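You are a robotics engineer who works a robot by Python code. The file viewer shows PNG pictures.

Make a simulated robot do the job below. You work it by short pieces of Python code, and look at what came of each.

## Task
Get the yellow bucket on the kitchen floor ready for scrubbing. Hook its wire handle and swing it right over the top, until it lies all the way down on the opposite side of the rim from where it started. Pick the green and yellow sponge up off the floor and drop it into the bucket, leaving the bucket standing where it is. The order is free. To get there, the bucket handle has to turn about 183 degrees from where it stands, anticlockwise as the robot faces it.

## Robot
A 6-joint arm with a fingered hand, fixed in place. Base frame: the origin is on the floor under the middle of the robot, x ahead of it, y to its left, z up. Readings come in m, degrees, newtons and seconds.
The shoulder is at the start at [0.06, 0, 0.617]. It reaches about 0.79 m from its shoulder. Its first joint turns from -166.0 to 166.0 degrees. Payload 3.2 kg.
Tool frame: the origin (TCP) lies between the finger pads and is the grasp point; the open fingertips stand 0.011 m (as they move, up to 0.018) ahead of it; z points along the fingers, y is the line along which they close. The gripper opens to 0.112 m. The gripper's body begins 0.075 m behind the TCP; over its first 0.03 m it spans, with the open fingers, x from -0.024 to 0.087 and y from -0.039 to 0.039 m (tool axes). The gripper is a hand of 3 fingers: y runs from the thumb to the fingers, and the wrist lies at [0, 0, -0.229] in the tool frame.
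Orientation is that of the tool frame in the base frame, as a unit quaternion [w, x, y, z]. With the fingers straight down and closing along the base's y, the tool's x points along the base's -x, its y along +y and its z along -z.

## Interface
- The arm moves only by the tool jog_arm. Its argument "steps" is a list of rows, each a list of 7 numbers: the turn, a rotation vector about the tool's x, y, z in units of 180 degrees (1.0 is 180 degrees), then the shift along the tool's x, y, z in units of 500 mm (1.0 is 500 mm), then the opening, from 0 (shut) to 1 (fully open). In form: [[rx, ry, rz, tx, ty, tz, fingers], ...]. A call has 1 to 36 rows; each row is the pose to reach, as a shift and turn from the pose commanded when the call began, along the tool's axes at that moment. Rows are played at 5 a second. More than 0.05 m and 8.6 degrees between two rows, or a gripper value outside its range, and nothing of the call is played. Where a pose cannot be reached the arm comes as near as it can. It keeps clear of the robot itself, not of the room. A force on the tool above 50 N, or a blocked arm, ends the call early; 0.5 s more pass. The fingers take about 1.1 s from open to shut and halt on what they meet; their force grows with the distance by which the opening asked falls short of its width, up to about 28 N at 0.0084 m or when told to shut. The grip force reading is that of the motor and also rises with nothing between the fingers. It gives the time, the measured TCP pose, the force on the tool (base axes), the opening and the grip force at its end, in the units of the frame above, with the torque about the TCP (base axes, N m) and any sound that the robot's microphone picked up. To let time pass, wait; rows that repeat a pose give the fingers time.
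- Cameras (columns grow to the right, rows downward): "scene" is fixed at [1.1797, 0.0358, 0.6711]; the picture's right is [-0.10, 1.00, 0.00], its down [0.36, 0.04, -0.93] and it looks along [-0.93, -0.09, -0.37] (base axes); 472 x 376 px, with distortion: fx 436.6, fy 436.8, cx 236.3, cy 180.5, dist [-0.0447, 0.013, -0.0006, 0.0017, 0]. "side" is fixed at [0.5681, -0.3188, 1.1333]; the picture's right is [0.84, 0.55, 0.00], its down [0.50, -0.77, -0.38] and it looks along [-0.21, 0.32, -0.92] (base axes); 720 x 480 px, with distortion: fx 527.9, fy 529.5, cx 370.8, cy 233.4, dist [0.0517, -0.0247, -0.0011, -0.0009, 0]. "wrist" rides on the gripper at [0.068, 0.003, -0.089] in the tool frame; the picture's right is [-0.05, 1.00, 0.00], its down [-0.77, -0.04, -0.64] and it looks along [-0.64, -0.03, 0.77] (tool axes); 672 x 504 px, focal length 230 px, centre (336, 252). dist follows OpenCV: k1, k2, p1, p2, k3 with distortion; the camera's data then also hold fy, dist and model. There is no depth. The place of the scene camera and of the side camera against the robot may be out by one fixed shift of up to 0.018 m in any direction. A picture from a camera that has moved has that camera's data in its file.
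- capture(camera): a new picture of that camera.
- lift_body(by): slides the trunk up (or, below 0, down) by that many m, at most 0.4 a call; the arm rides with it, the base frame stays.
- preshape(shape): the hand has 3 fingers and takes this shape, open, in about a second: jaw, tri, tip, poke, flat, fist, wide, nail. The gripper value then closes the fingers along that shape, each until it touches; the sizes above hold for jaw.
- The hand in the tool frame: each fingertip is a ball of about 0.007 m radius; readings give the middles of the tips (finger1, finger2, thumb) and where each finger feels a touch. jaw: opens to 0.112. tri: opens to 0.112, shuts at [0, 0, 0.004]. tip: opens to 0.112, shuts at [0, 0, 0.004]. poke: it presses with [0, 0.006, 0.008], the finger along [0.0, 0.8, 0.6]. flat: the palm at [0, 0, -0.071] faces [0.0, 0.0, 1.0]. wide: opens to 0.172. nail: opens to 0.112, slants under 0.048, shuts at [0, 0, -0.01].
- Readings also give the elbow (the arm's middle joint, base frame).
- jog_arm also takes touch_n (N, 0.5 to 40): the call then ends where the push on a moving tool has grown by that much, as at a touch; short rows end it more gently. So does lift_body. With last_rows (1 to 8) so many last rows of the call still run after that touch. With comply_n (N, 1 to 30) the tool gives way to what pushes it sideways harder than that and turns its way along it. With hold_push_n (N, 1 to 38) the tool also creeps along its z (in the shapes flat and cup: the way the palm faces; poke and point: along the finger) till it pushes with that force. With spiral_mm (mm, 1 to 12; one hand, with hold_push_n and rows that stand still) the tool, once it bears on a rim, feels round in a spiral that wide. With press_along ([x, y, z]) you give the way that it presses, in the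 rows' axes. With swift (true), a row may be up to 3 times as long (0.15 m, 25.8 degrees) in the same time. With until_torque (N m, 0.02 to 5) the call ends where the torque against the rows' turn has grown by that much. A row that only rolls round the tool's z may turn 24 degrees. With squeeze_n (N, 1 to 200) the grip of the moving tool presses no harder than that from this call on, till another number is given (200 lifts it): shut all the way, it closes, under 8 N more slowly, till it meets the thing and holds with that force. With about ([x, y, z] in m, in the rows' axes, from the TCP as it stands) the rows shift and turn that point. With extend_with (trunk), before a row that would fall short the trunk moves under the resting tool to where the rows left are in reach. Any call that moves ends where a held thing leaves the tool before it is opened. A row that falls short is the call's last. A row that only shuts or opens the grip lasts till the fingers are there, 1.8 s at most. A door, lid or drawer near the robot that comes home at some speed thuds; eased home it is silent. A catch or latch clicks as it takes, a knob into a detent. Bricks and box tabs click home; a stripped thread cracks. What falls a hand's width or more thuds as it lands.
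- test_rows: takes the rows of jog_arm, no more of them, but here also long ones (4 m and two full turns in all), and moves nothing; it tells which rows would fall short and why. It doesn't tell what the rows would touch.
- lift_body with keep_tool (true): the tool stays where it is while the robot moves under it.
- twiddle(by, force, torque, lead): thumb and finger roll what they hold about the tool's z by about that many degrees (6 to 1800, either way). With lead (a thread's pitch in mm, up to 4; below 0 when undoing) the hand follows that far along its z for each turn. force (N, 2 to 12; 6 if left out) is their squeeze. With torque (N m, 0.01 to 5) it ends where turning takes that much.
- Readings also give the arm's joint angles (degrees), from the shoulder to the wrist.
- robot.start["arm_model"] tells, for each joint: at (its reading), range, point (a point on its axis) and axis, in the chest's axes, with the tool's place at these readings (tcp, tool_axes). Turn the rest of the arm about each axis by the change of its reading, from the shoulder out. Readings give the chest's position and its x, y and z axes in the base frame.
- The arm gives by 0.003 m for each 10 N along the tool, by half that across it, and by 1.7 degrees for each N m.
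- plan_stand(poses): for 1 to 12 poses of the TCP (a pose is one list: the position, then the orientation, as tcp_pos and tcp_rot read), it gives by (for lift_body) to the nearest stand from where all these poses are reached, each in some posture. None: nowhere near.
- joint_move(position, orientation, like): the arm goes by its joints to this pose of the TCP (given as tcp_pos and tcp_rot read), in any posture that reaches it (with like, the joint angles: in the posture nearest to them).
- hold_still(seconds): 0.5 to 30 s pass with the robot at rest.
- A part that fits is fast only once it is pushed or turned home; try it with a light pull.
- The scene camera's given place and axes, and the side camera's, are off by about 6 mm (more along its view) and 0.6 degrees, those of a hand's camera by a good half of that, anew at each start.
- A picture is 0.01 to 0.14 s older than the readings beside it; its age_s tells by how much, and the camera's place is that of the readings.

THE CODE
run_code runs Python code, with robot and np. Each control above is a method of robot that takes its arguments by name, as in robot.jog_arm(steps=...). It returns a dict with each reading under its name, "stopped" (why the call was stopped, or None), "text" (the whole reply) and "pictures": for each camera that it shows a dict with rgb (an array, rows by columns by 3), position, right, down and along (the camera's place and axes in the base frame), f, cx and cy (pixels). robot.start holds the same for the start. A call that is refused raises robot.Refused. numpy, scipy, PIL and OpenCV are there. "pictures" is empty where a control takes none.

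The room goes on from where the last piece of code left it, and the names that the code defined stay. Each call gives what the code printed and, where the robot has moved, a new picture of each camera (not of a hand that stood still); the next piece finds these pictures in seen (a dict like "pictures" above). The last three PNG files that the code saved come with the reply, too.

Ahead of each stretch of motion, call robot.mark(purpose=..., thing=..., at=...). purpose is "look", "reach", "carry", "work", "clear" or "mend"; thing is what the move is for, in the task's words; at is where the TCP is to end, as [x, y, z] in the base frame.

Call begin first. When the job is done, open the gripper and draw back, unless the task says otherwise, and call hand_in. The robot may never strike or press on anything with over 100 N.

Request:
begin()

```text
The code runs in /workdir/runs/start0.
clock: 0.0
tcp_pos: [0.258, -0.2796, 0.5265]
tcp_rot: [0.0, 0.0, 1.0, 0.0]
ft_force: [0.0, 0.1, 0.6]
ft_torque: [0.01, -0.01, 0.04]
width: 0.1119
grip_force: 0.1
shape: jaw
fingertips: [[0.0103, 0.0618, 0.0051], [-0.0095, 0.0612, 0.0051], [-0.0004, -0.0629, 0.0041]]
joint angles: [54.7, 16.6, 0.0, 111.6, -16.3, 60.6, -160.9]
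elbow: [0.1295, -0.0977, 0.8905]
trunk travel left (down, up): [-0.1, 0.49]
chest position: [0.0004, 0.0009, 0.6172]
chest axes: [[1.0, 0.0, 0.0], [0.0, 1.0, 0.0], [0.0, 0.0, 1.0]]
at 0 s; pictures: scene, wrist, side
```

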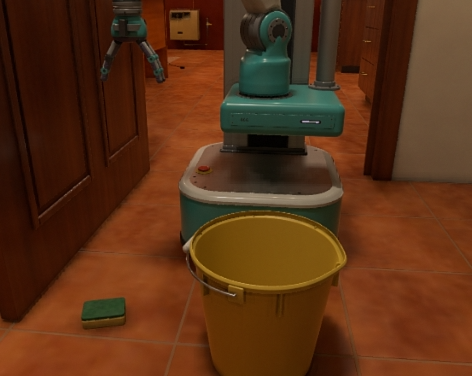

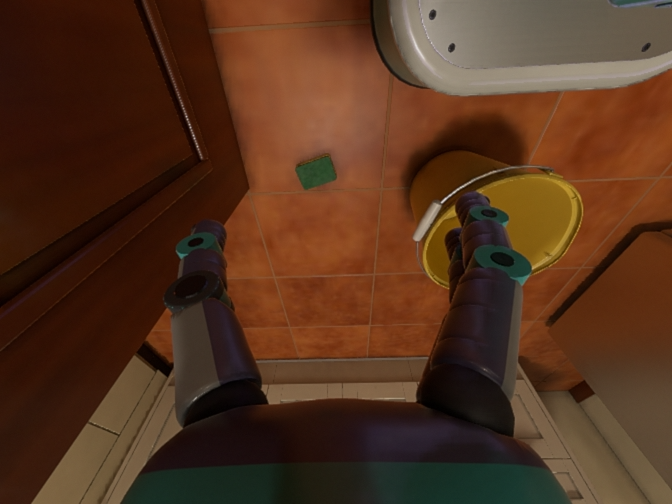

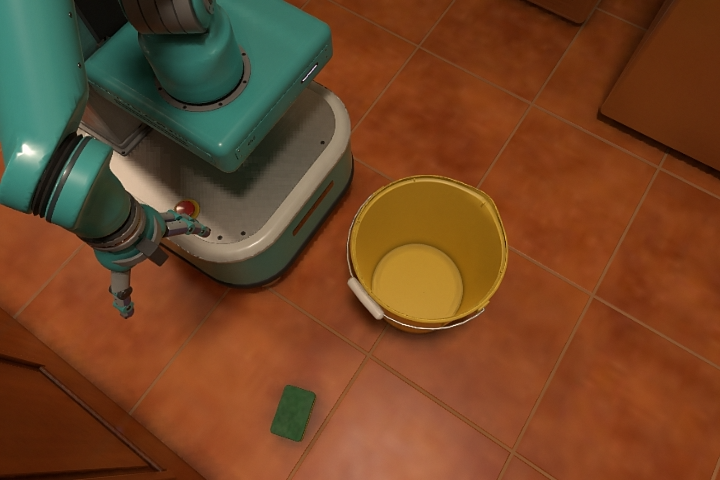

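```python
from PIL import Image
import cv2, os
print(robot.start.keys())
print(robot.start['arm_model'])
P0=robot.start['pictures']
for k,v in P0.items():
    print(k,{a:b for a,b in v.items() if a!='rgb'}, v['rgb'].shape)
def crop(p,box,s,name):
    im=Image.fromarray(p['rgb']).crop(box); im=im.resize((im.width*s,im.height*s),Image.LANCZOS); im.save(name)
crop(P0['side'],(330,160,530,350),5,'a.png')
crop(P0['scene'],(165,190,365,376),5,'b.png')
crop(P0['wrist'],(395,135,605,305),5,'c.png')
```

```text
dict_keys(['stopped', 'text', 'clock', 'tcp_pos', 'tcp_rot', 'ft_force', 'ft_torque', 'width', 'grip_force', 'shape', 'fingertips', 'joint angles', 'elbow', 'trunk travel left (down, up)', 'chest position', 'chest axes', 'pictures', 'arm_model'])
{'at': [54.66, 16.61, 0.0, 111.6, -16.32, 60.56, -160.91], 'range': [[-164.0, 164.0], [-84.0, 118.0], [0.0, 0.0], [2.0, 147.0], [-164.0, 164.0], [-164.0, 164.0], [-172.0, 172.0]], 'point': [[0.06, 0.0, -0.1522], [0.06, 0.0, 0.0001], [0.0747, -0.0207, 0.0851], [0.1277, -0.0955, 0.2738], [0.1779, -0.1662, 0.2487], [0.2586, -0.28, 0.1388], [0.2586, -0.28, 0.0688]], 'axis': [[0.0, 0.0, -1.0], [0.8157, 0.5784, 0.0], [0.0, 0.0, 0.0], [0.8157, 0.5784, 0.0], [0.4544, -0.6409, -0.6186], [0.8182, 0.2829, -0.5006], [-0.0004, -0.0004, -1.0]], 'slides': [False, False, False, False, False, False, False], 'tcp': [0.2585, -0.2801, -0.0899], 'tool_axes': [[-1.0, 0.0001, 0.0004], [0.0001, 1.0, -0.0004], [-0.0004, -0.0004, -1.0]]}
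scene {'position': array([1.1797, 0.0358, 0.6711]), 'right': array([-0.0991,  0.9951,  0.    ]), 'down': array([ 0.3639,  0.0362, -0.9307]), 'along': array([-0.9262, -0.0922, -0.3657]), 'f': 436.6, 'cx': 236.3, 'cy': 180.5, 'fy': 436.8, 'dist': array([-0.0447,  0.013 , -0.0006,  0.0017,  0.    ]), 'model': 'radial', 'age_s': 0.103} (376, 472, 3)
wrist {'position': array([ 0.1931, -0.2778,  0.6146]), 'right': array([ 4.610e-02,  9.989e-01, -9.000e-04]), 'down': array([ 0.7716, -0.035 ,  0.6351]), 'along': array([ 0.6344, -0.03  , -0.7725]), 'f': 229.5, 'cx': 336.0, 'cy': 252.0, 'age_s': 0.095} (504, 672, 3)
side {'position': array([ 0.5681, -0.3188,  1.1333]), 'right': array([0.8384, 0.545 , 0.    ]), 'down': array([ 0.5032, -0.7741, -0.3841]), 'along': array([-0.2093,  0.3221, -0.9233]), 'f': 527.9, 'cx': 370.8, 'cy': 233.4, 'fy': 529.5, 'dist': array([ 0.0517, -0.0247, -0.0011, -0.0009,  0.    ]), 'model': 'radial', 'age_s': 0.084} (480, 720, 3)
at 0 s; pictures: a.png, b.png, c.png
```

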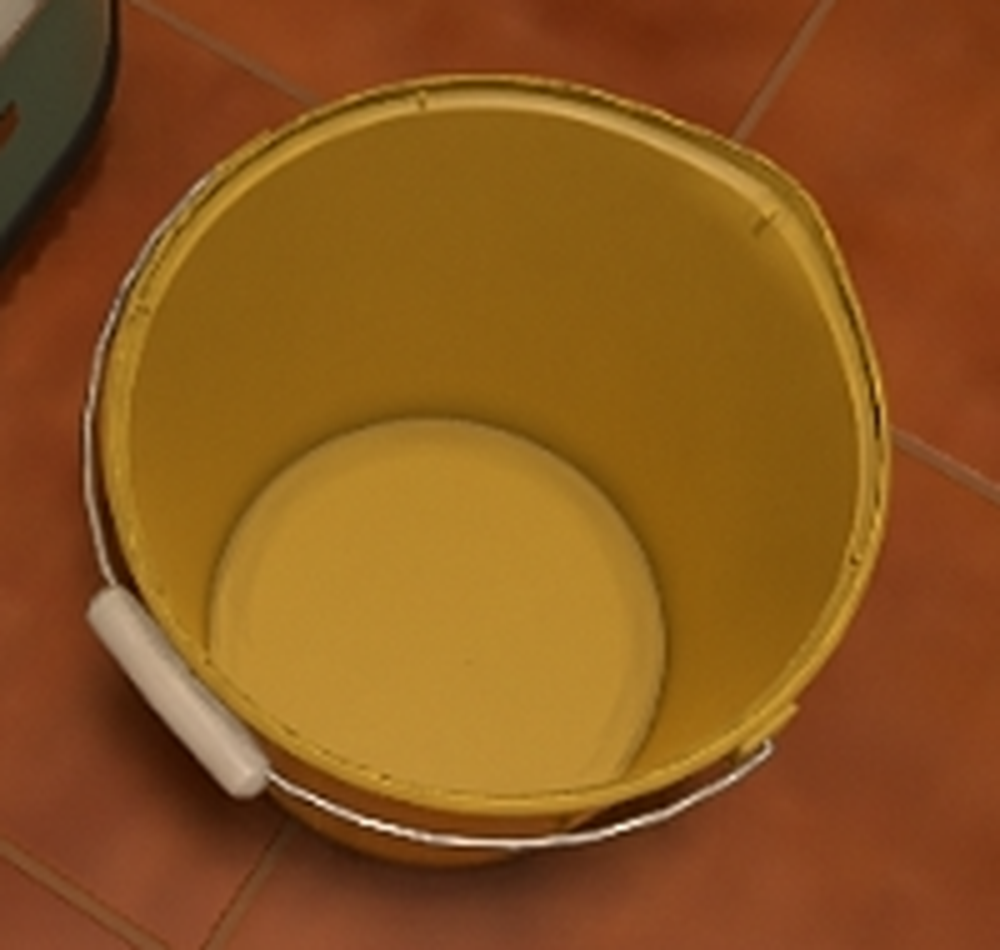

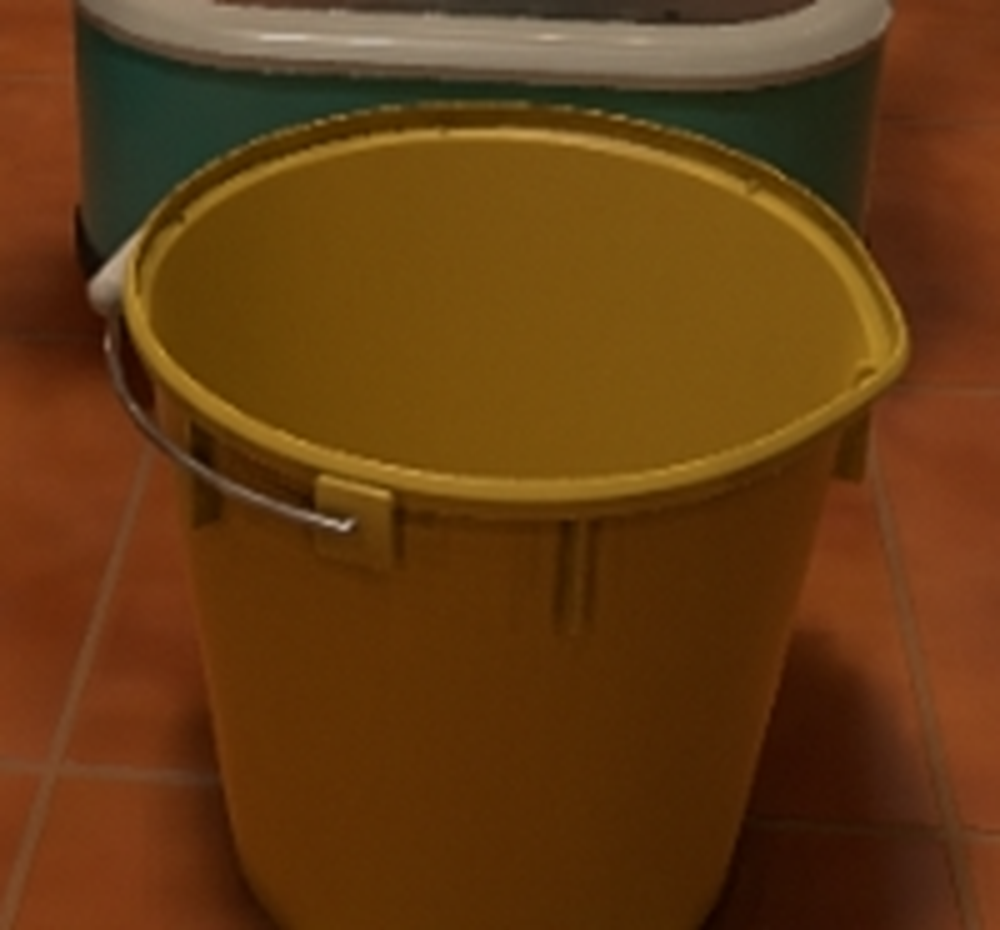

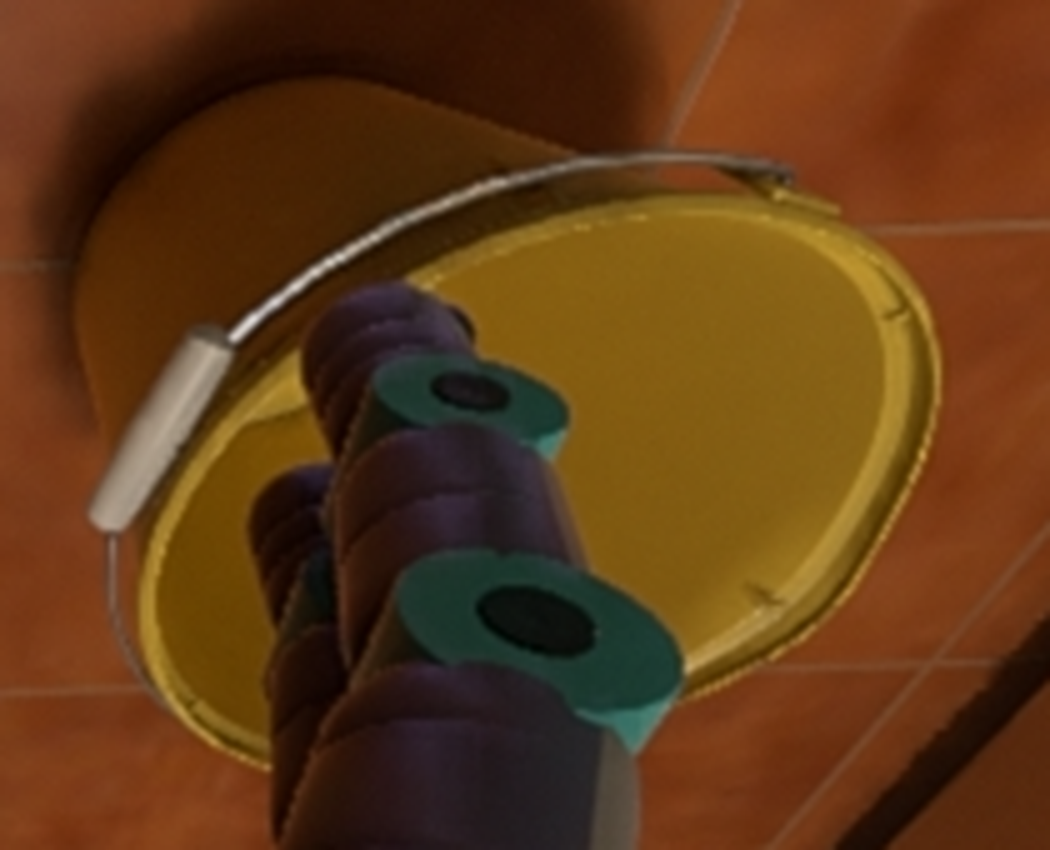

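```python
from scipy.spatial.transform import Rotation as Rot
from scipy.optimize import least_squares
np.set_printoptions(precision=4,suppress=True)
def K(p): return np.array([[p['f'],0,p['cx']],[0,p.get('fy',p['f']),p['cy']],[0,0,1.]])
def D(p): return np.array(p.get('dist',np.zeros(5)),float)
def Rm(p): return np.array([p['right'],p['down'],p['along']],float)
def ray(p,uv):
    n=cv2.undistortPoints(np.array([[uv]],float),K(p),D(p))[0,0]
    d=Rm(p).T@np.array([n[0],n[1],1]); return np.array(p['position'],float),d/np.linalg.norm(d)
def proj(p,X):
    X=np.atleast_2d(np.array(X,float)); c=(X-p['position'])@Rm(p).T
    return cv2.projectPoints(c,np.zeros(3),np.zeros(3),K(p),D(p))[0][:,0]
def tri(obs):
    A=np.zeros((3,3));b=np.zeros(3);rs=[]
    for p,uv in obs:
        o,d=ray(p,uv);M=np.eye(3)-np.outer(d,d);A+=M;b+=M@o;rs.append((o,M))
    X=np.linalg.solve(A,b); return X,[round(float(np.linalg.norm(M@(X-o))),4) for o,M in rs]
def onz(p,uv,z):
    o,d=ray(p,uv); return o+d*(z-o[2])/d[2]
sd,sc,wr=P0['side'],P0['scene'],P0['wrist']
def c2(box,s,x,y): return (box[0]+(x+.5)/s-.5,box[1]+(y+.5)/s-.5)
A=lambda x,y:(sd,c2((330,160),5,x,y)); B=lambda x,y:(sc,c2((165,190),5,x,y)); C=lambda x,y:(wr,c2((395,135),5,x,y))
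print('far pivot',tri([A(770,748),B(347,526)]))
print('grip far end',tri([A(255,778),B(105,298),C(108,522)]))
print('grip far end',tri([A(255,778),C(108,522)]))
print('grip near end',tri([A(108,598),C(215,340)]))
print('near pivot',tri([A(240,158),C(790,178)]))
print('spout',tri([A(805,190),B(908,345)]))
print('notch',tri([A(765,222),B(865,375),C(765,595)]))
print('notch2',tri([A(422,98),B(752,185),C(895,315)]))
print('notch3',tri([A(140,312),B(443,132)]))
crop(sd,(255,370,335,455),10,'a.png')
crop(sc,(65,280,145,345),10,'b.png')
crop(wr,(280,140,355,200),10,'c.png')
```

```text
far pivot (array([ 0.6058, -0.024 ,  0.2499]), [0.0012, 0.0012])
grip far end (array([ 0.4666, -0.1306,  0.2473]), [0.0046, 0.0027, 0.0024])
grip far end (array([ 0.4647, -0.131 ,  0.2525]), [0.0029, 0.0029])
grip near end (array([ 0.3878, -0.1061,  0.2513]), [0.0039, 0.0039])
near pivot (array([0.3365, 0.0612, 0.2545]), [0.0051, 0.0051])
spout (array([0.5168, 0.1592, 0.2722]), [0.0005, 0.0005])
notch (array([0.5118, 0.1455, 0.2552]), [0.0034, 0.002, 0.0053])
notch2 (array([0.3821, 0.1157, 0.262 ]), [0.0053, 0.0005, 0.0058])
notch3 (array([ 0.3385, -0.0101,  0.2596]), [0.0017, 0.0017])
at 0 s; pictures: a.png, b.png, c.png
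```

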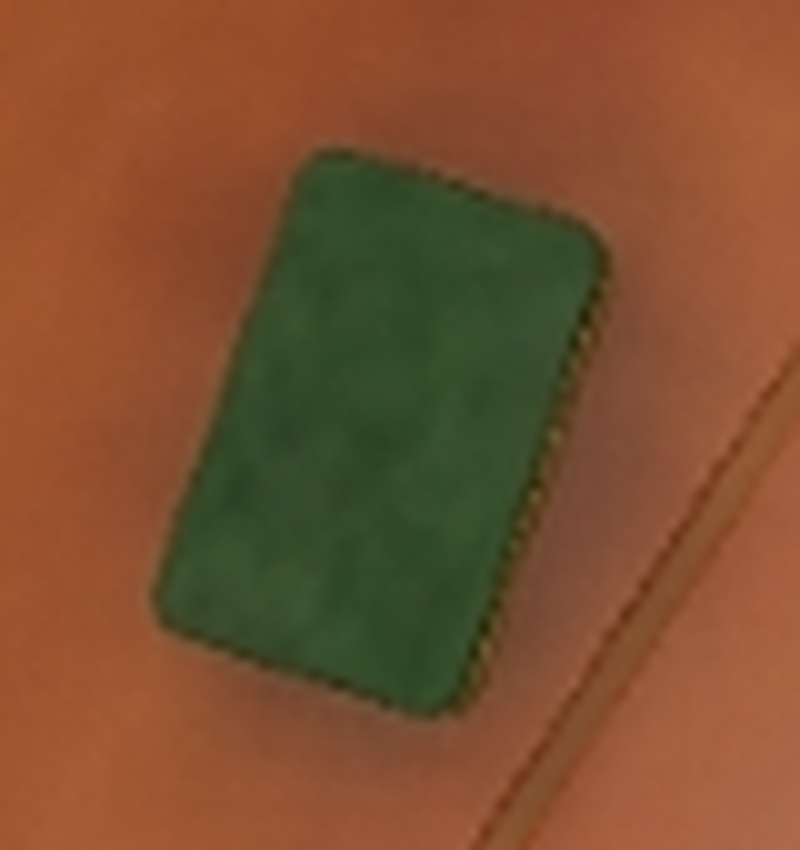

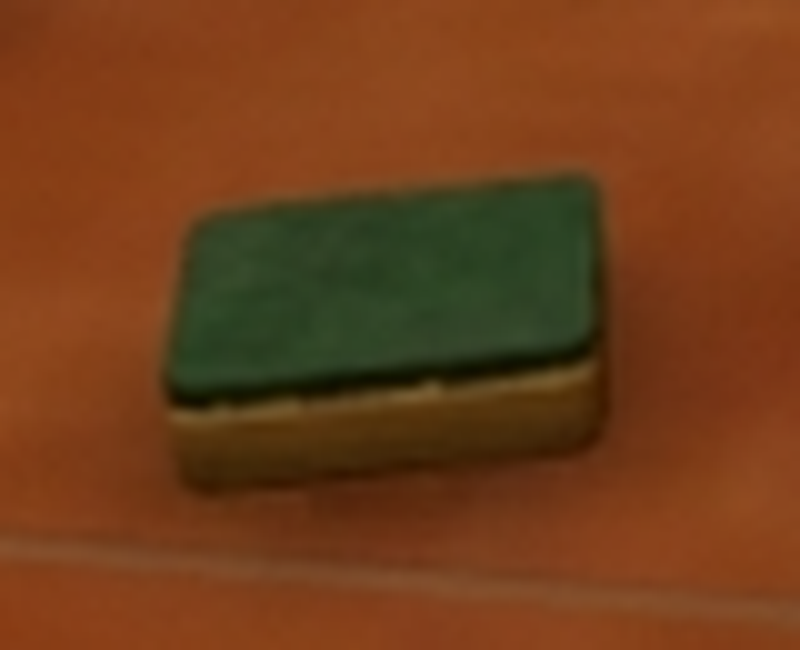

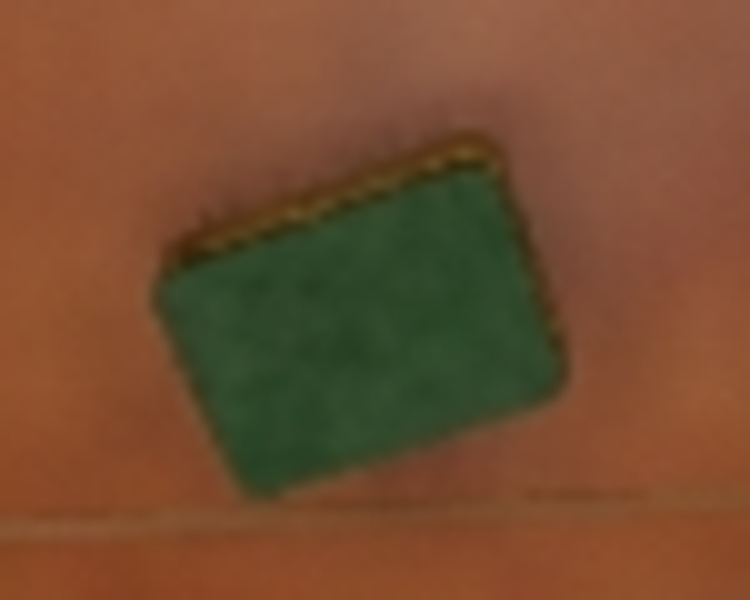

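```python
A2=lambda x,y:(sd,c2((255,370),10,x,y)); B2=lambda x,y:(sc,c2((65,280),10,x,y)); C2=lambda x,y:(wr,c2((280,140),10,x,y))
sp=[[A2(142,622),B2(190,213),C2(150,282)],[A2(310,135),B2(598,168),C2(497,160)],[A2(620,228),B2(600,345),C2(577,392)],[A2(462,732),B2(163,398),C2(245,507)]]
for o in sp: print(tri(o),[onz(p,uv,0.03) for p,uv in o])
R0=Rot.from_quat([0,1,0,0]).as_matrix()
tips=np.array(robot.start['tcp_pos'])+np.array(robot.start['fingertips'])@R0.T
print(tips,proj(sd,tips),proj(sc,tips),proj(wr,tips))
def overlay(p,box,s,pts,name,gain=1.0,r=3):
    im=np.array(Image.fromarray(p['rgb']).crop(box).resize(((box[2]-box[0])*s,(box[3]-box[1])*s),Image.LANCZOS))
    im=np.clip(255*(im/255.)**(1/gain),0,255).astype(np.uint8).copy()
    if len(pts):
        for u,v in proj(p,pts):
            if abs(u)<5000 and abs(v)<5000: cv2.circle(im,(int(round((u-box[0]+.5)*s-.5)),int(round((v-box[1]+.5)*s-.5))),r,(0,255,255),-1)
    Image.fromarray(im).save(name)
overlay(sd,(90,190,230,330),7,tips,'a.png',1.5)
overlay(sc,(85,10,185,100),10,tips,'b.png',1.5)
overlay(wr,(0,0,672,504),2,tips,'c.png',1.5)
```

```text
(array([ 0.3861, -0.3928,  0.0461]), [0.005, 0.0067, 0.0034]) [array([ 0.3789, -0.3915,  0.03  ]), array([ 0.3694, -0.4096,  0.03  ]), array([ 0.3924, -0.3927,  0.03  ])]
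(array([ 0.3599, -0.3043,  0.0479]), [0.0056, 0.0063, 0.0026]) [array([ 0.3516, -0.3009,  0.03  ]), array([ 0.3414, -0.3187,  0.03  ]), array([ 0.3668, -0.3029,  0.03  ])]
(array([ 0.4194, -0.2857,  0.0443]), [0.0046, 0.0043, 0.0007]) [array([ 0.4145, -0.2816,  0.03  ]), array([ 0.4053, -0.2963,  0.03  ]), array([ 0.4259, -0.2858,  0.03  ])]
(array([ 0.4471, -0.3755,  0.0433]), [0.0037, 0.0042, 0.0012]) [array([ 0.4428, -0.3738,  0.03  ]), array([ 0.4342, -0.3877,  0.03  ]), array([ 0.4536, -0.3767,  0.03  ])]
[[ 0.2477 -0.2178  0.5214]
 [ 0.2675 -0.2184  0.5214]
 [ 0.2584 -0.3425  0.5224]] [[200.1303 229.8313]
 [212.2167 238.2234]
 [136.6453 316.9496]] [[162.4277  83.8572]
 [159.7618  85.3347]
 [105.2257  83.5517]] [[472.8983 210.0516]
 [458.8445 244.4488]
 [212.7591 240.1712]]
at 0 s; pictures: a.png, b.png, c.png
```

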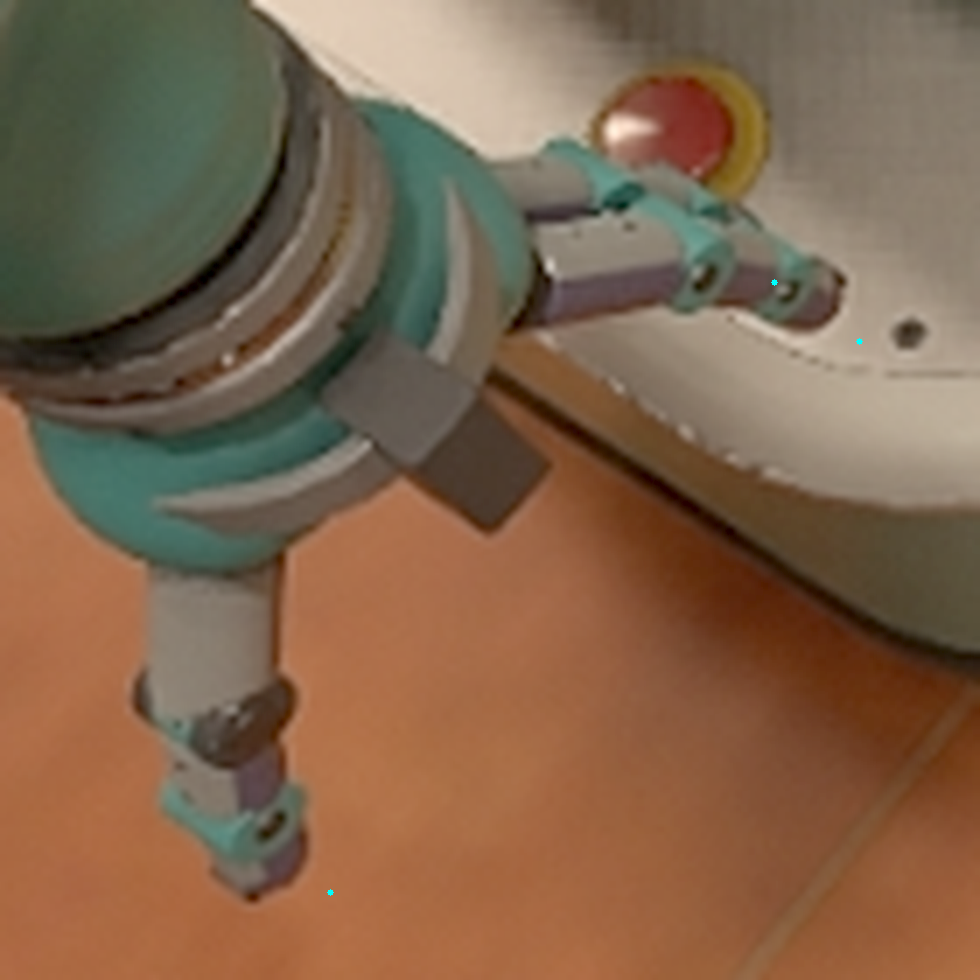

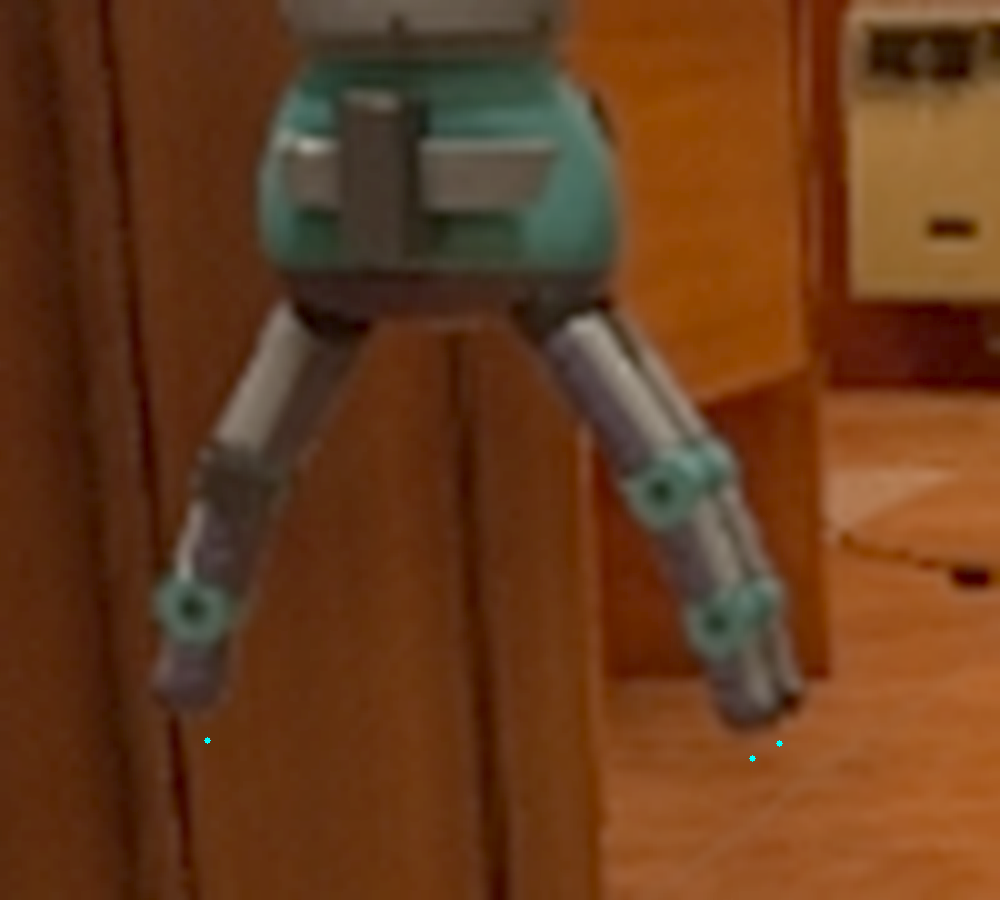

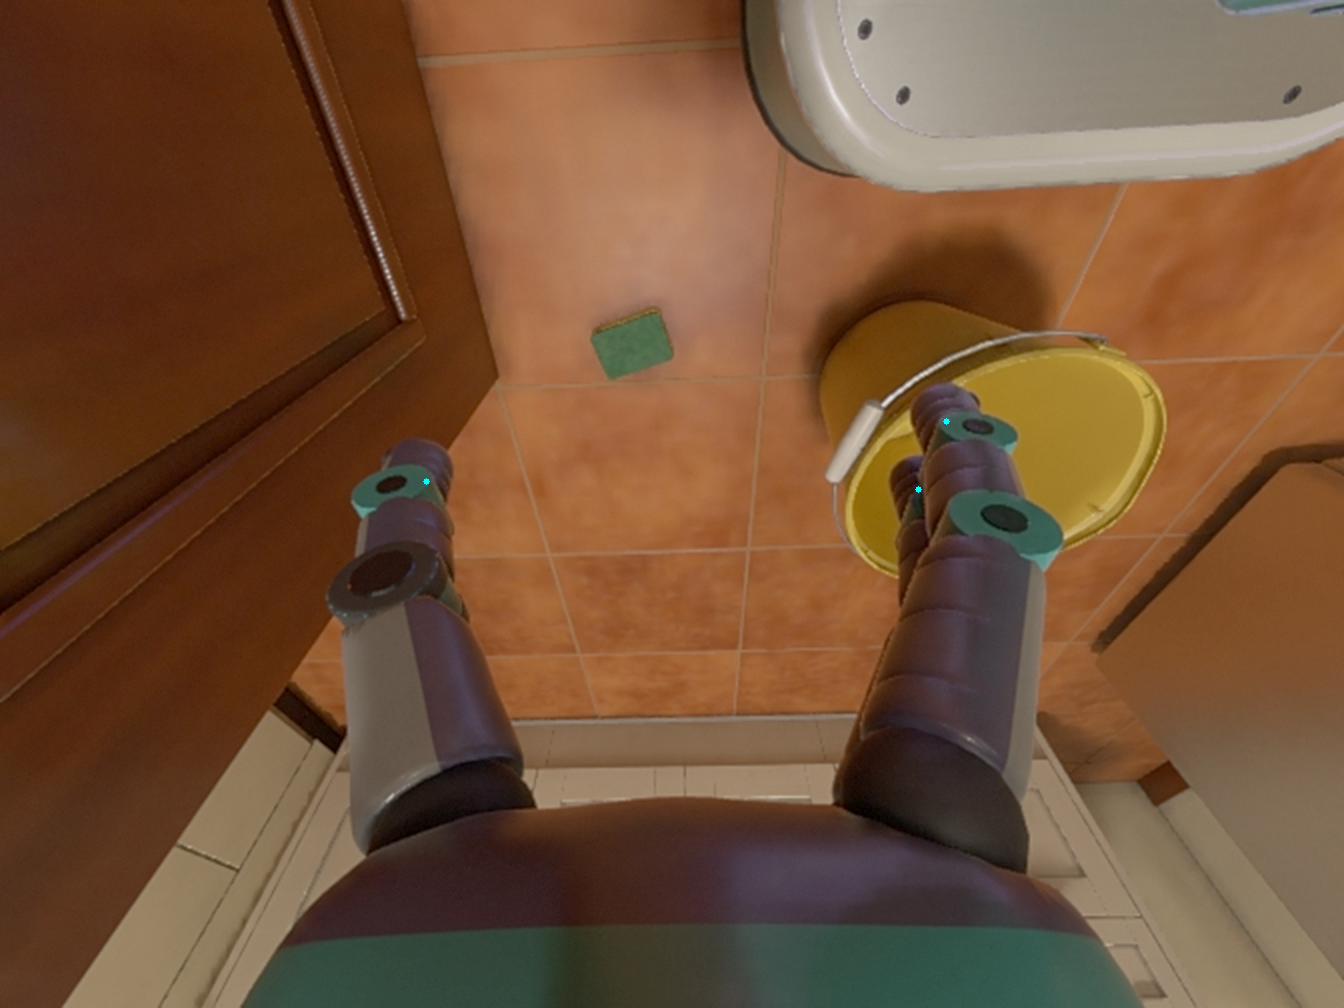

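```python
overlay(sd,(0,0,720,480),2,[],'a.png',1.5)
overlay(sc,(0,0,472,376),3,[],'b.png',1.6)
overlay(wr,(190,0,672,340),3,[],'c.png',1.3)
```

```text
at 0 s; pictures: a.png, b.png, c.png
```

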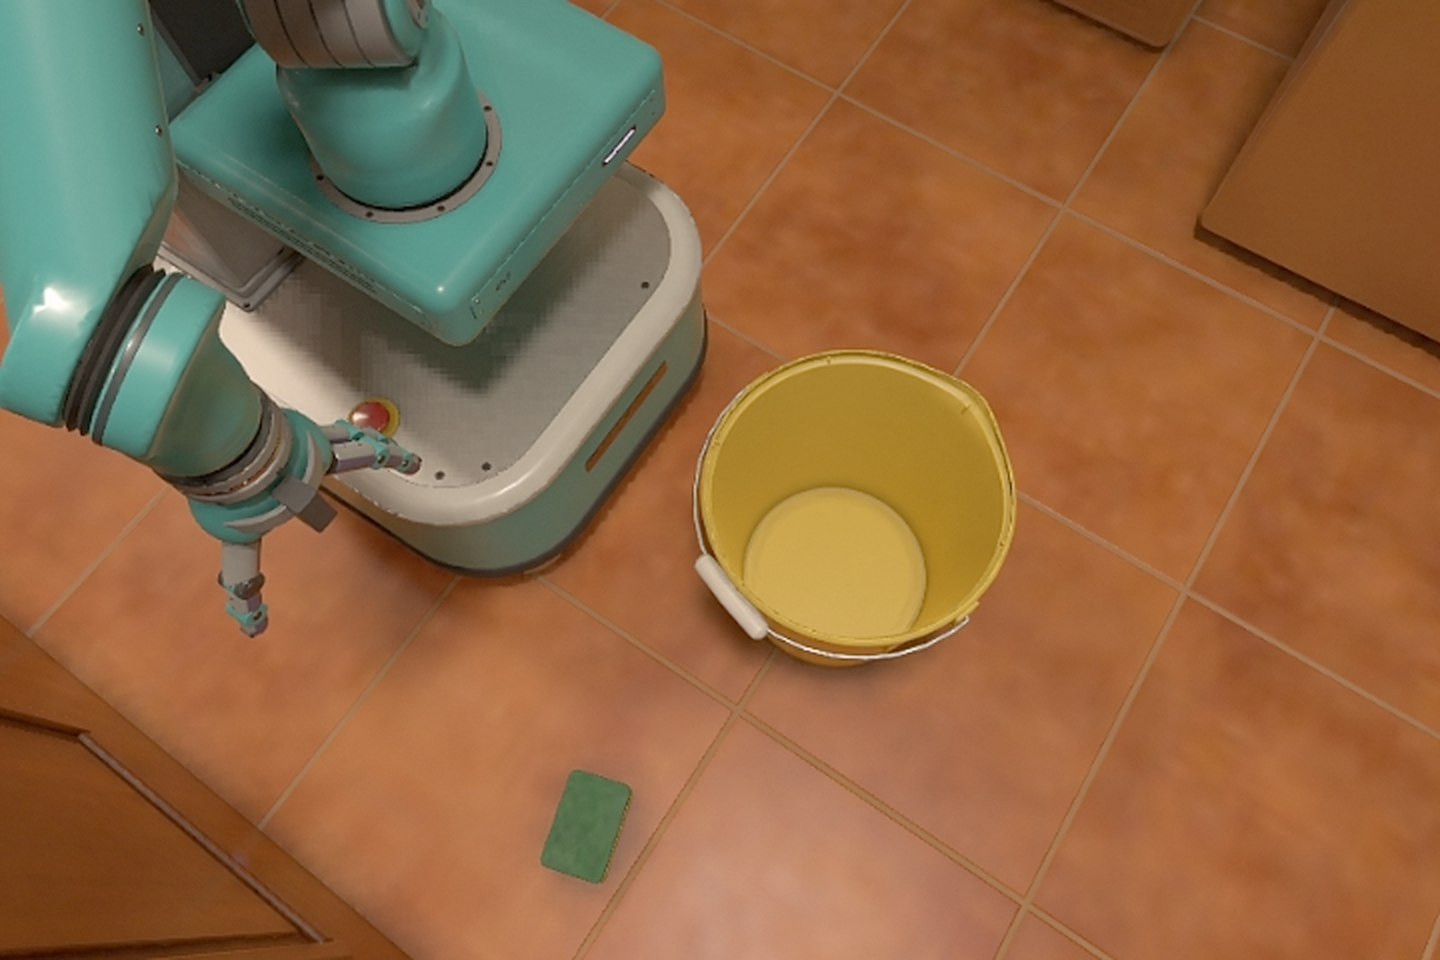

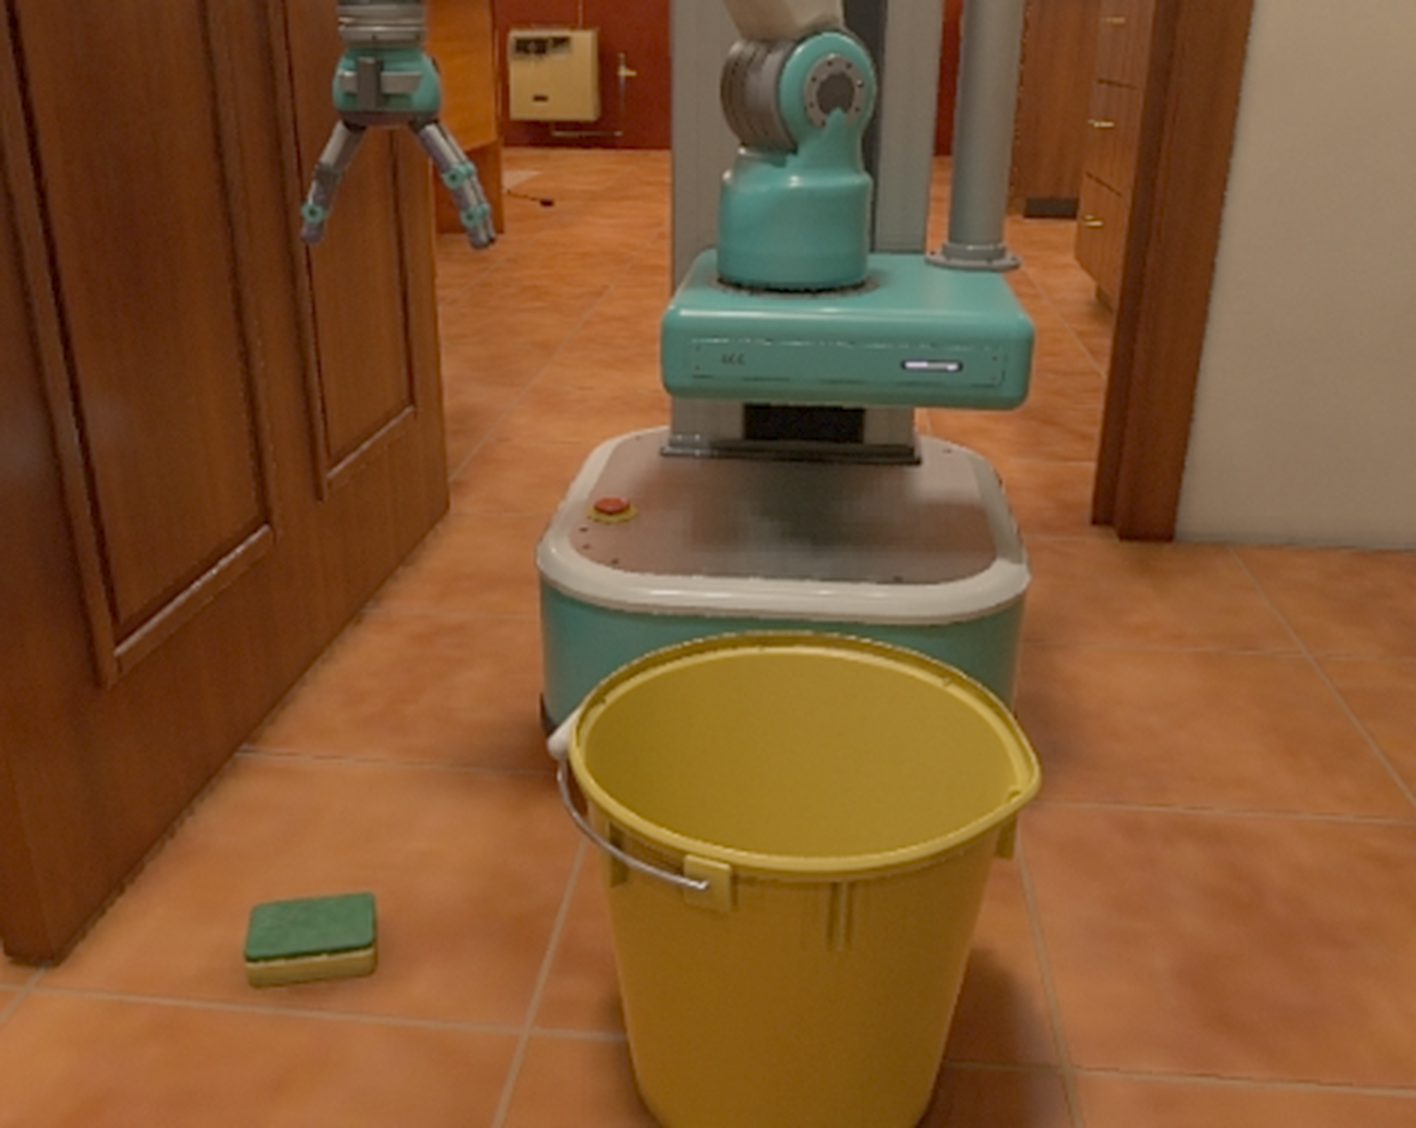

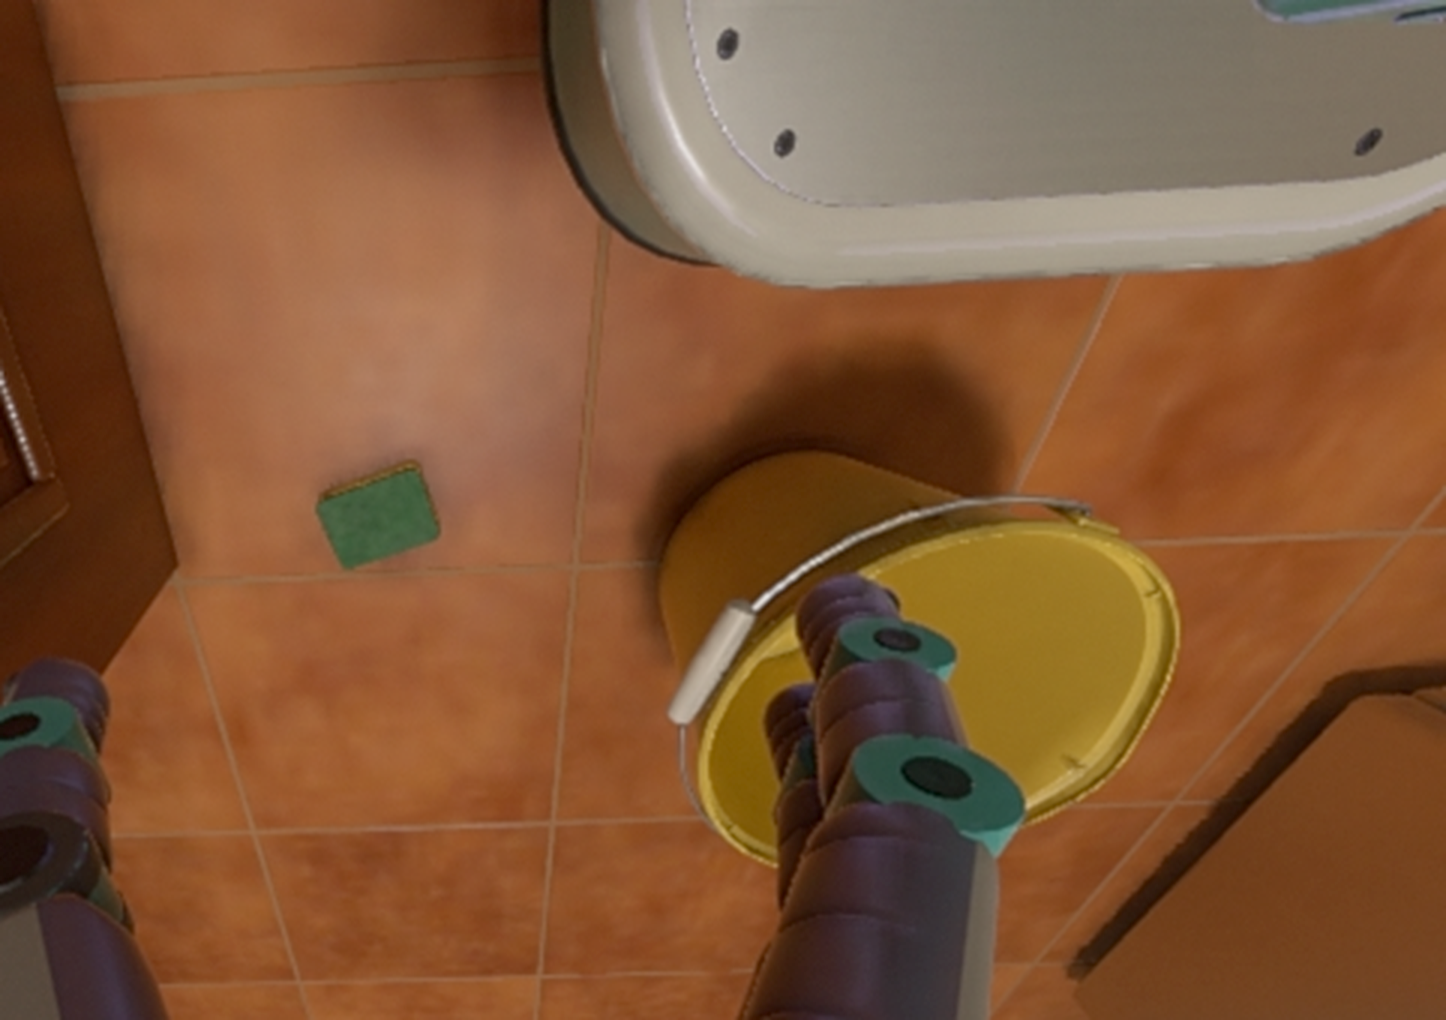

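```python
S=lambda x,y:('side',c2((0,0),2,x,y)); E=lambda x,y:('scene',c2((0,0),3,x,y)); W=lambda x,y:('wrist',c2((190,0),3,x,y))
grid=[((0,0),S(738,710)),((0,0),E(526,1031)),((0,0),W(575,566)),((0,-1),E(28,988)),((0,-1),W(177,581)),((1,0),S(1025,905)),((1,0),W(553,824)),((1,1),S(1186,591)),((1,2),S(1318,335)),((1,2),W(1172,804)),((0,2),S(1063,207)),((0,2),W(1408,532)),((0,1),E(1066,1069)),((-1,2),S(837,93)),((1,-1),W(252,831)),((2,0),W(541,975)),((2,-1),W(299,981)),((-2,2),E(1306,654))]
nm={id(sd):'side',id(sc):'scene',id(wr):'wrist'}
cv=lambda L:[(nm[id(p)],uv) for p,uv in L]
free={'s1':[S(439,475),E(586,547),W(727,44)],'s2':[S(486,466),E(615,562),W(785,142)],'s3':[S(645,285),E(898,579),W(1368,141)],
 'pivF':cv([A(770,748),B(347,526)]),'gripF':cv([A(255,778),B(105,298),C(108,522)]),'gripN':cv([A(108,598),C(215,340)]),
 'n1':cv([A(765,222),B(865,375),C(765,595)]),'n2':cv([A(422,98),B(752,185),C(895,315)]),'n3':cv([A(140,312),B(443,132)]),'n4':cv([A(207,658),B(180,215)]),'n5':cv([A(855,560),C(192,708)])}
del free['n5']
for i,o in enumerate(sp): free['sp%d'%i]=cv(o)
known=[(tips[1],('side',c2((90,190),7,815,300))),(tips[2],('side',c2((90,190),7,265,862))),(tips[2],('scene',c2((85,10),10,192,680))),(tips[1],('scene',c2((85,10),10,745,698))),(tips[0],('scene',c2((85,10),10,773,683)))]
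def adj(p,dt,dr):
    q=dict(p); R=Rot.from_rotvec(dr).as_matrix(); q['position']=np.array(p['position'])+dt
    for k in('right','down','along'): q[k]=R@np.array(p[k])
    return q
names=list(free)
def unpack(x):
    sh=x[:3]
    return {'side':adj(sd,sh+x[3:6],x[6:9]),'scene':adj(sc,sh+x[9:12],x[12:15]),'wrist':adj(wr,x[15:18],x[18:21])}
def res(x):
    cams=unpack(x); r=[x[:3]/.01,x[3:6]/.005,x[6:9]/.008,x[9:12]/.005,x[12:15]/.008,x[15:18]/.003,x[18:21]/.005]
    g=x[21:26]; c,s=np.cos(g[2]),np.sin(g[2])
    for (i,j),(k,uv) in grid:
        X=[g[0]+c*i*g[3]-s*j*g[4],g[1]+s*i*g[3]+c*j*g[4],0]; r.append((proj(cams[k],X)[0]-uv)/.5)
    for n,X in zip(names,x[26:].reshape(-1,3)):
        for k,uv in free[n]: r.append((proj(cams[k],X)[0]-uv)/.7)
    for X,(k,uv) in known: r.append((proj(cams[k],X)[0]-uv)/1.0)
    return np.concatenate(r)
x0=np.r_[np.zeros(21),.47,-.13,0,.41,.41,np.concatenate([tri([(P0[k],uv) for k,uv in free[n]])[0] for n in names])]
sol=least_squares(res,x0,loss='soft_l1'); x=sol.x; cams=unpack(x); xBA=x.copy()
print(x[:21].reshape(-1,3),x[21:26]); print(np.round(res(x),1))
for n,X in zip(names,x[26:].reshape(-1,3)): print(n,X)
```

```text
[[ 0.0051 -0.0006 -0.0051]
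 [ 0.0021  0.0043 -0.0007]
 [-0.004  -0.0028  0.004 ]
 [-0.0008 -0.0047 -0.0004]
 [ 0.0083 -0.0047 -0.0078]
 [-0.0012  0.0003 -0.0003]
 [ 0.0006  0.0003  0.0037]] [ 0.469  -0.1617 -0.      0.3381  0.3776]
[ 0.5 -0.1 -0.5  0.4  0.9 -0.1 -0.5 -0.4  0.5 -0.2 -0.9 -0.1  1.  -0.6
 -1.  -0.4  0.1 -0.1  0.1  0.1  0.7 -0.6  0.5 -0.2 -0.5 -0.1 -0.2 -0.3
  0.3  0.4  0.3  0.7 -0.7 -0.4 -1.5 -0.6 -0.3  0.4  0.5  0.4 -0.5  0.4
  1.   0.   0.3  0.  -0.1 -0.6 -0.6  0.8 -0.2 -1.3  0.6 -0.   0.4  0.5
  0.4  0.2  0.2  0.1 -0.2  0.  -0.1 -0.1  0.2  0.1  0.   0.1  0.  -0.1
 -0.3 -0.1  0.2 -0.   0.1  0.  -0.1 -0.1  0.   0.6  0.9  0.9 -0.9 -0.4
 -0.7 -0.1  0.5  0.5 -0.   0.1 -1.  -0.6  0.4 -0.1  0.2 -0.   0.1 -0.
  0.1  0.1  0.   0.1 -0.4 -0.5  0.2 -0.1  0.3  0.3 -0.1  0.2  0.1  0.8
 -0.  -0.9  0.1  0.4  0.4  1.1 -0.3 -0.8 -0.2 -0.5  0.1  0.2  0.2  0.3
  0.3 -0.3 -0.5 -0.6  0.2  0.3  0.3 -0.8  0.1  1.  -1.3 -0.1 -0.2 -0.6
  0.1 -0.8  0.2]
s1 [ 0.1537 -0.1676  0.2441]
s2 [ 0.1825 -0.1378  0.2431]
s3 [0.1922 0.0968 0.2425]
pivF [ 0.6139 -0.0223  0.2422]
gripF [ 0.4731 -0.1272  0.237 ]
gripN [ 0.394  -0.1017  0.2368]
n1 [0.5168 0.15   0.2469]
n2 [0.3862 0.1206 0.2522]
n3 [ 0.3453 -0.0076  0.249 ]
n4 [ 0.4377 -0.1046  0.2537]
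sp0 [ 0.391  -0.3925  0.0314]
sp1 [ 0.3643 -0.3028  0.0325]
sp2 [ 0.425  -0.2838  0.0303]
sp3 [ 0.4531 -0.3746  0.0299]
at 0 s; pictures: none, as the robot has not moved
```

```python
sdc,scc,wrc=cams['side'],cams['scene'],cams['wrist']
a_=lambda x,y:c2((330,160),5,x,y); b_=lambda x,y:c2((165,190),5,x,y); c_=lambda x,y:c2((395,135),5,x,y)
# outer rim silhouette
rimS=[a_(*q) for q in [(490,74),(400,82),(330,105),(220,182),(150,265),(110,350),(100,430),(112,520),(150,603),(215,685),(310,757),(400,794),(520,812),(620,800),(700,768),(820,670),(870,570),(888,480)]]
rimE=[b_(*q) for q in [(500,101),(400,107),(300,131),(200,180),(145,228),(125,285),(140,340),(200,408),(280,458),(450,503),(560,505),(660,490),(750,463),(600,108),(700,138)]]
rimW=[c_(*q) for q in [(700,196),(600,205),(500,236),(880,240),(930,320),(138,615),(150,525),(190,445),(170,710),(230,755)]]
def rres(q):
    r=[]
    for p,L in((sdc,rimS),(scc,rimE),(wrc,rimW)):
        for uv in L:
            o,d=ray(p,uv); th=np.linspace(0,2*np.pi,2000); X=np.c_[q[0]+q[3]*np.cos(th),q[1]+q[3]*np.sin(th),np.full(2000,q[2])]
            Y=X-o; dist=np.linalg.norm(Y-np.outer(Y@d,d),axis=1).min(); r.append((dist-0.003)*1000)
    return np.array(r)
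s=least_squares(rres,[.478,.02,.26,.127],diff_step=1e-3,x_scale=.001); print(s.x,np.round(s.fun,1))
print('near pivot',onz(wrc,c_(790,178),.2422),onz(sdc,a_(240,158),.2422))
wS=[a_(*q) for q in [(215,175),(160,235),(115,310),(92,385),(87,440),(93,510),(108,575),(280,782),(350,815),(430,838),(520,846),(600,834),(680,806),(740,772),(770,748)]]
wW=[c_(*q) for q in [(790,175),(740,162),(670,158),(590,163),(500,183),(400,222),(310,275),(240,335),(112,545),(113,600),(128,655)]]
wE=[b_(*q) for q in [(345,526),(290,512),(230,487),(170,448),(128,400),(110,350)]]
for p,L in((sdc,wS),(wrc,wW),(scc,wE)):
    X=np.array([onz(p,uv,.24) for uv in L]); print(np.c_[X[:,:2],np.linalg.norm(X[:,:2]-s.x[:2],axis=1),np.degrees(np.arctan2(X[:,1]-s.x[1],X[:,0]-s.x[0]))])
```

```text
[0.4768 0.022  0.2581 0.1358] [ 0.  -0.  -0.8 -2.7 -1.8  0.6  0.9  0.9 -0.6 -1.6 -1.5 -1.5 -0.7 -0.1
 -0.4 -0.1 -1.4 -1.4  1.7  0.8 -1.1 -2.5 -0.7 -0.1 -0.8 -0.5  1.   1.8
  1.2  0.  -0.3  2.9  0.7 -0.9 -0.7 -1.7  1.4  0.   0.5  2.   3.   1.9
  0.9]
near pivot [0.3406 0.0678 0.2422] [0.3402 0.0669 0.2422]
[[   0.3357    0.0568    0.1453  166.1548]
 [   0.3321    0.0249    0.1446  178.8552]
 [   0.3351   -0.0094    0.1451 -167.5184]
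 [   0.3447   -0.0384    0.1453 -155.4127]
 [   0.3551   -0.057     0.145  -146.9982]
 [   0.3718   -0.0778    0.1448 -136.4443]
 [   0.3898   -0.0948    0.1456 -126.6561]
 [   0.4802   -0.1237    0.1458  -88.6347]
 [   0.5062   -0.1202    0.1452  -78.2988]
 [   0.533    -0.112     0.1453  -67.2359]
 [   0.5598   -0.0976    0.1456  -55.2327]
 [   0.5803   -0.0792    0.1448  -44.355 ]
 [   0.5982   -0.056     0.1443  -32.7255]
 [   0.6095   -0.0346    0.1443  -23.0784]
 [   0.614    -0.0216    0.1441  -17.6223]]
[[   0.3405    0.0693    0.1443  160.8621]
 [   0.3355    0.0508    0.1442  168.4788]
 [   0.3332    0.0275    0.1437  177.7873]
 [   0.3337    0.0025    0.1443 -172.2194]
 [   0.3391   -0.0241    0.1451 -161.4905]
 [   0.351    -0.0523    0.146  -149.4102]
 [   0.3688   -0.0769    0.1464 -137.4992]
 [   0.3907   -0.0953    0.1455 -126.2482]
 [   0.4839   -0.1239    0.1461  -87.1788]
 [   0.5137   -0.1182    0.1449  -75.25  ]
 [   0.5461   -0.1057    0.1453  -61.5029]]
[[  0.6108  -0.0232   0.1415 -18.6123]
 [  0.6053  -0.0414   0.1434 -26.2591]
 [  0.594   -0.0626   0.1446 -35.7978]
 [  0.5743  -0.0858   0.1454 -47.8469]
 [  0.5474  -0.1052   0.1455 -60.9639]
 [  0.5162  -0.1178   0.1452 -74.2482]]
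at 0 s; pictures: none, as the robot has not moved
```

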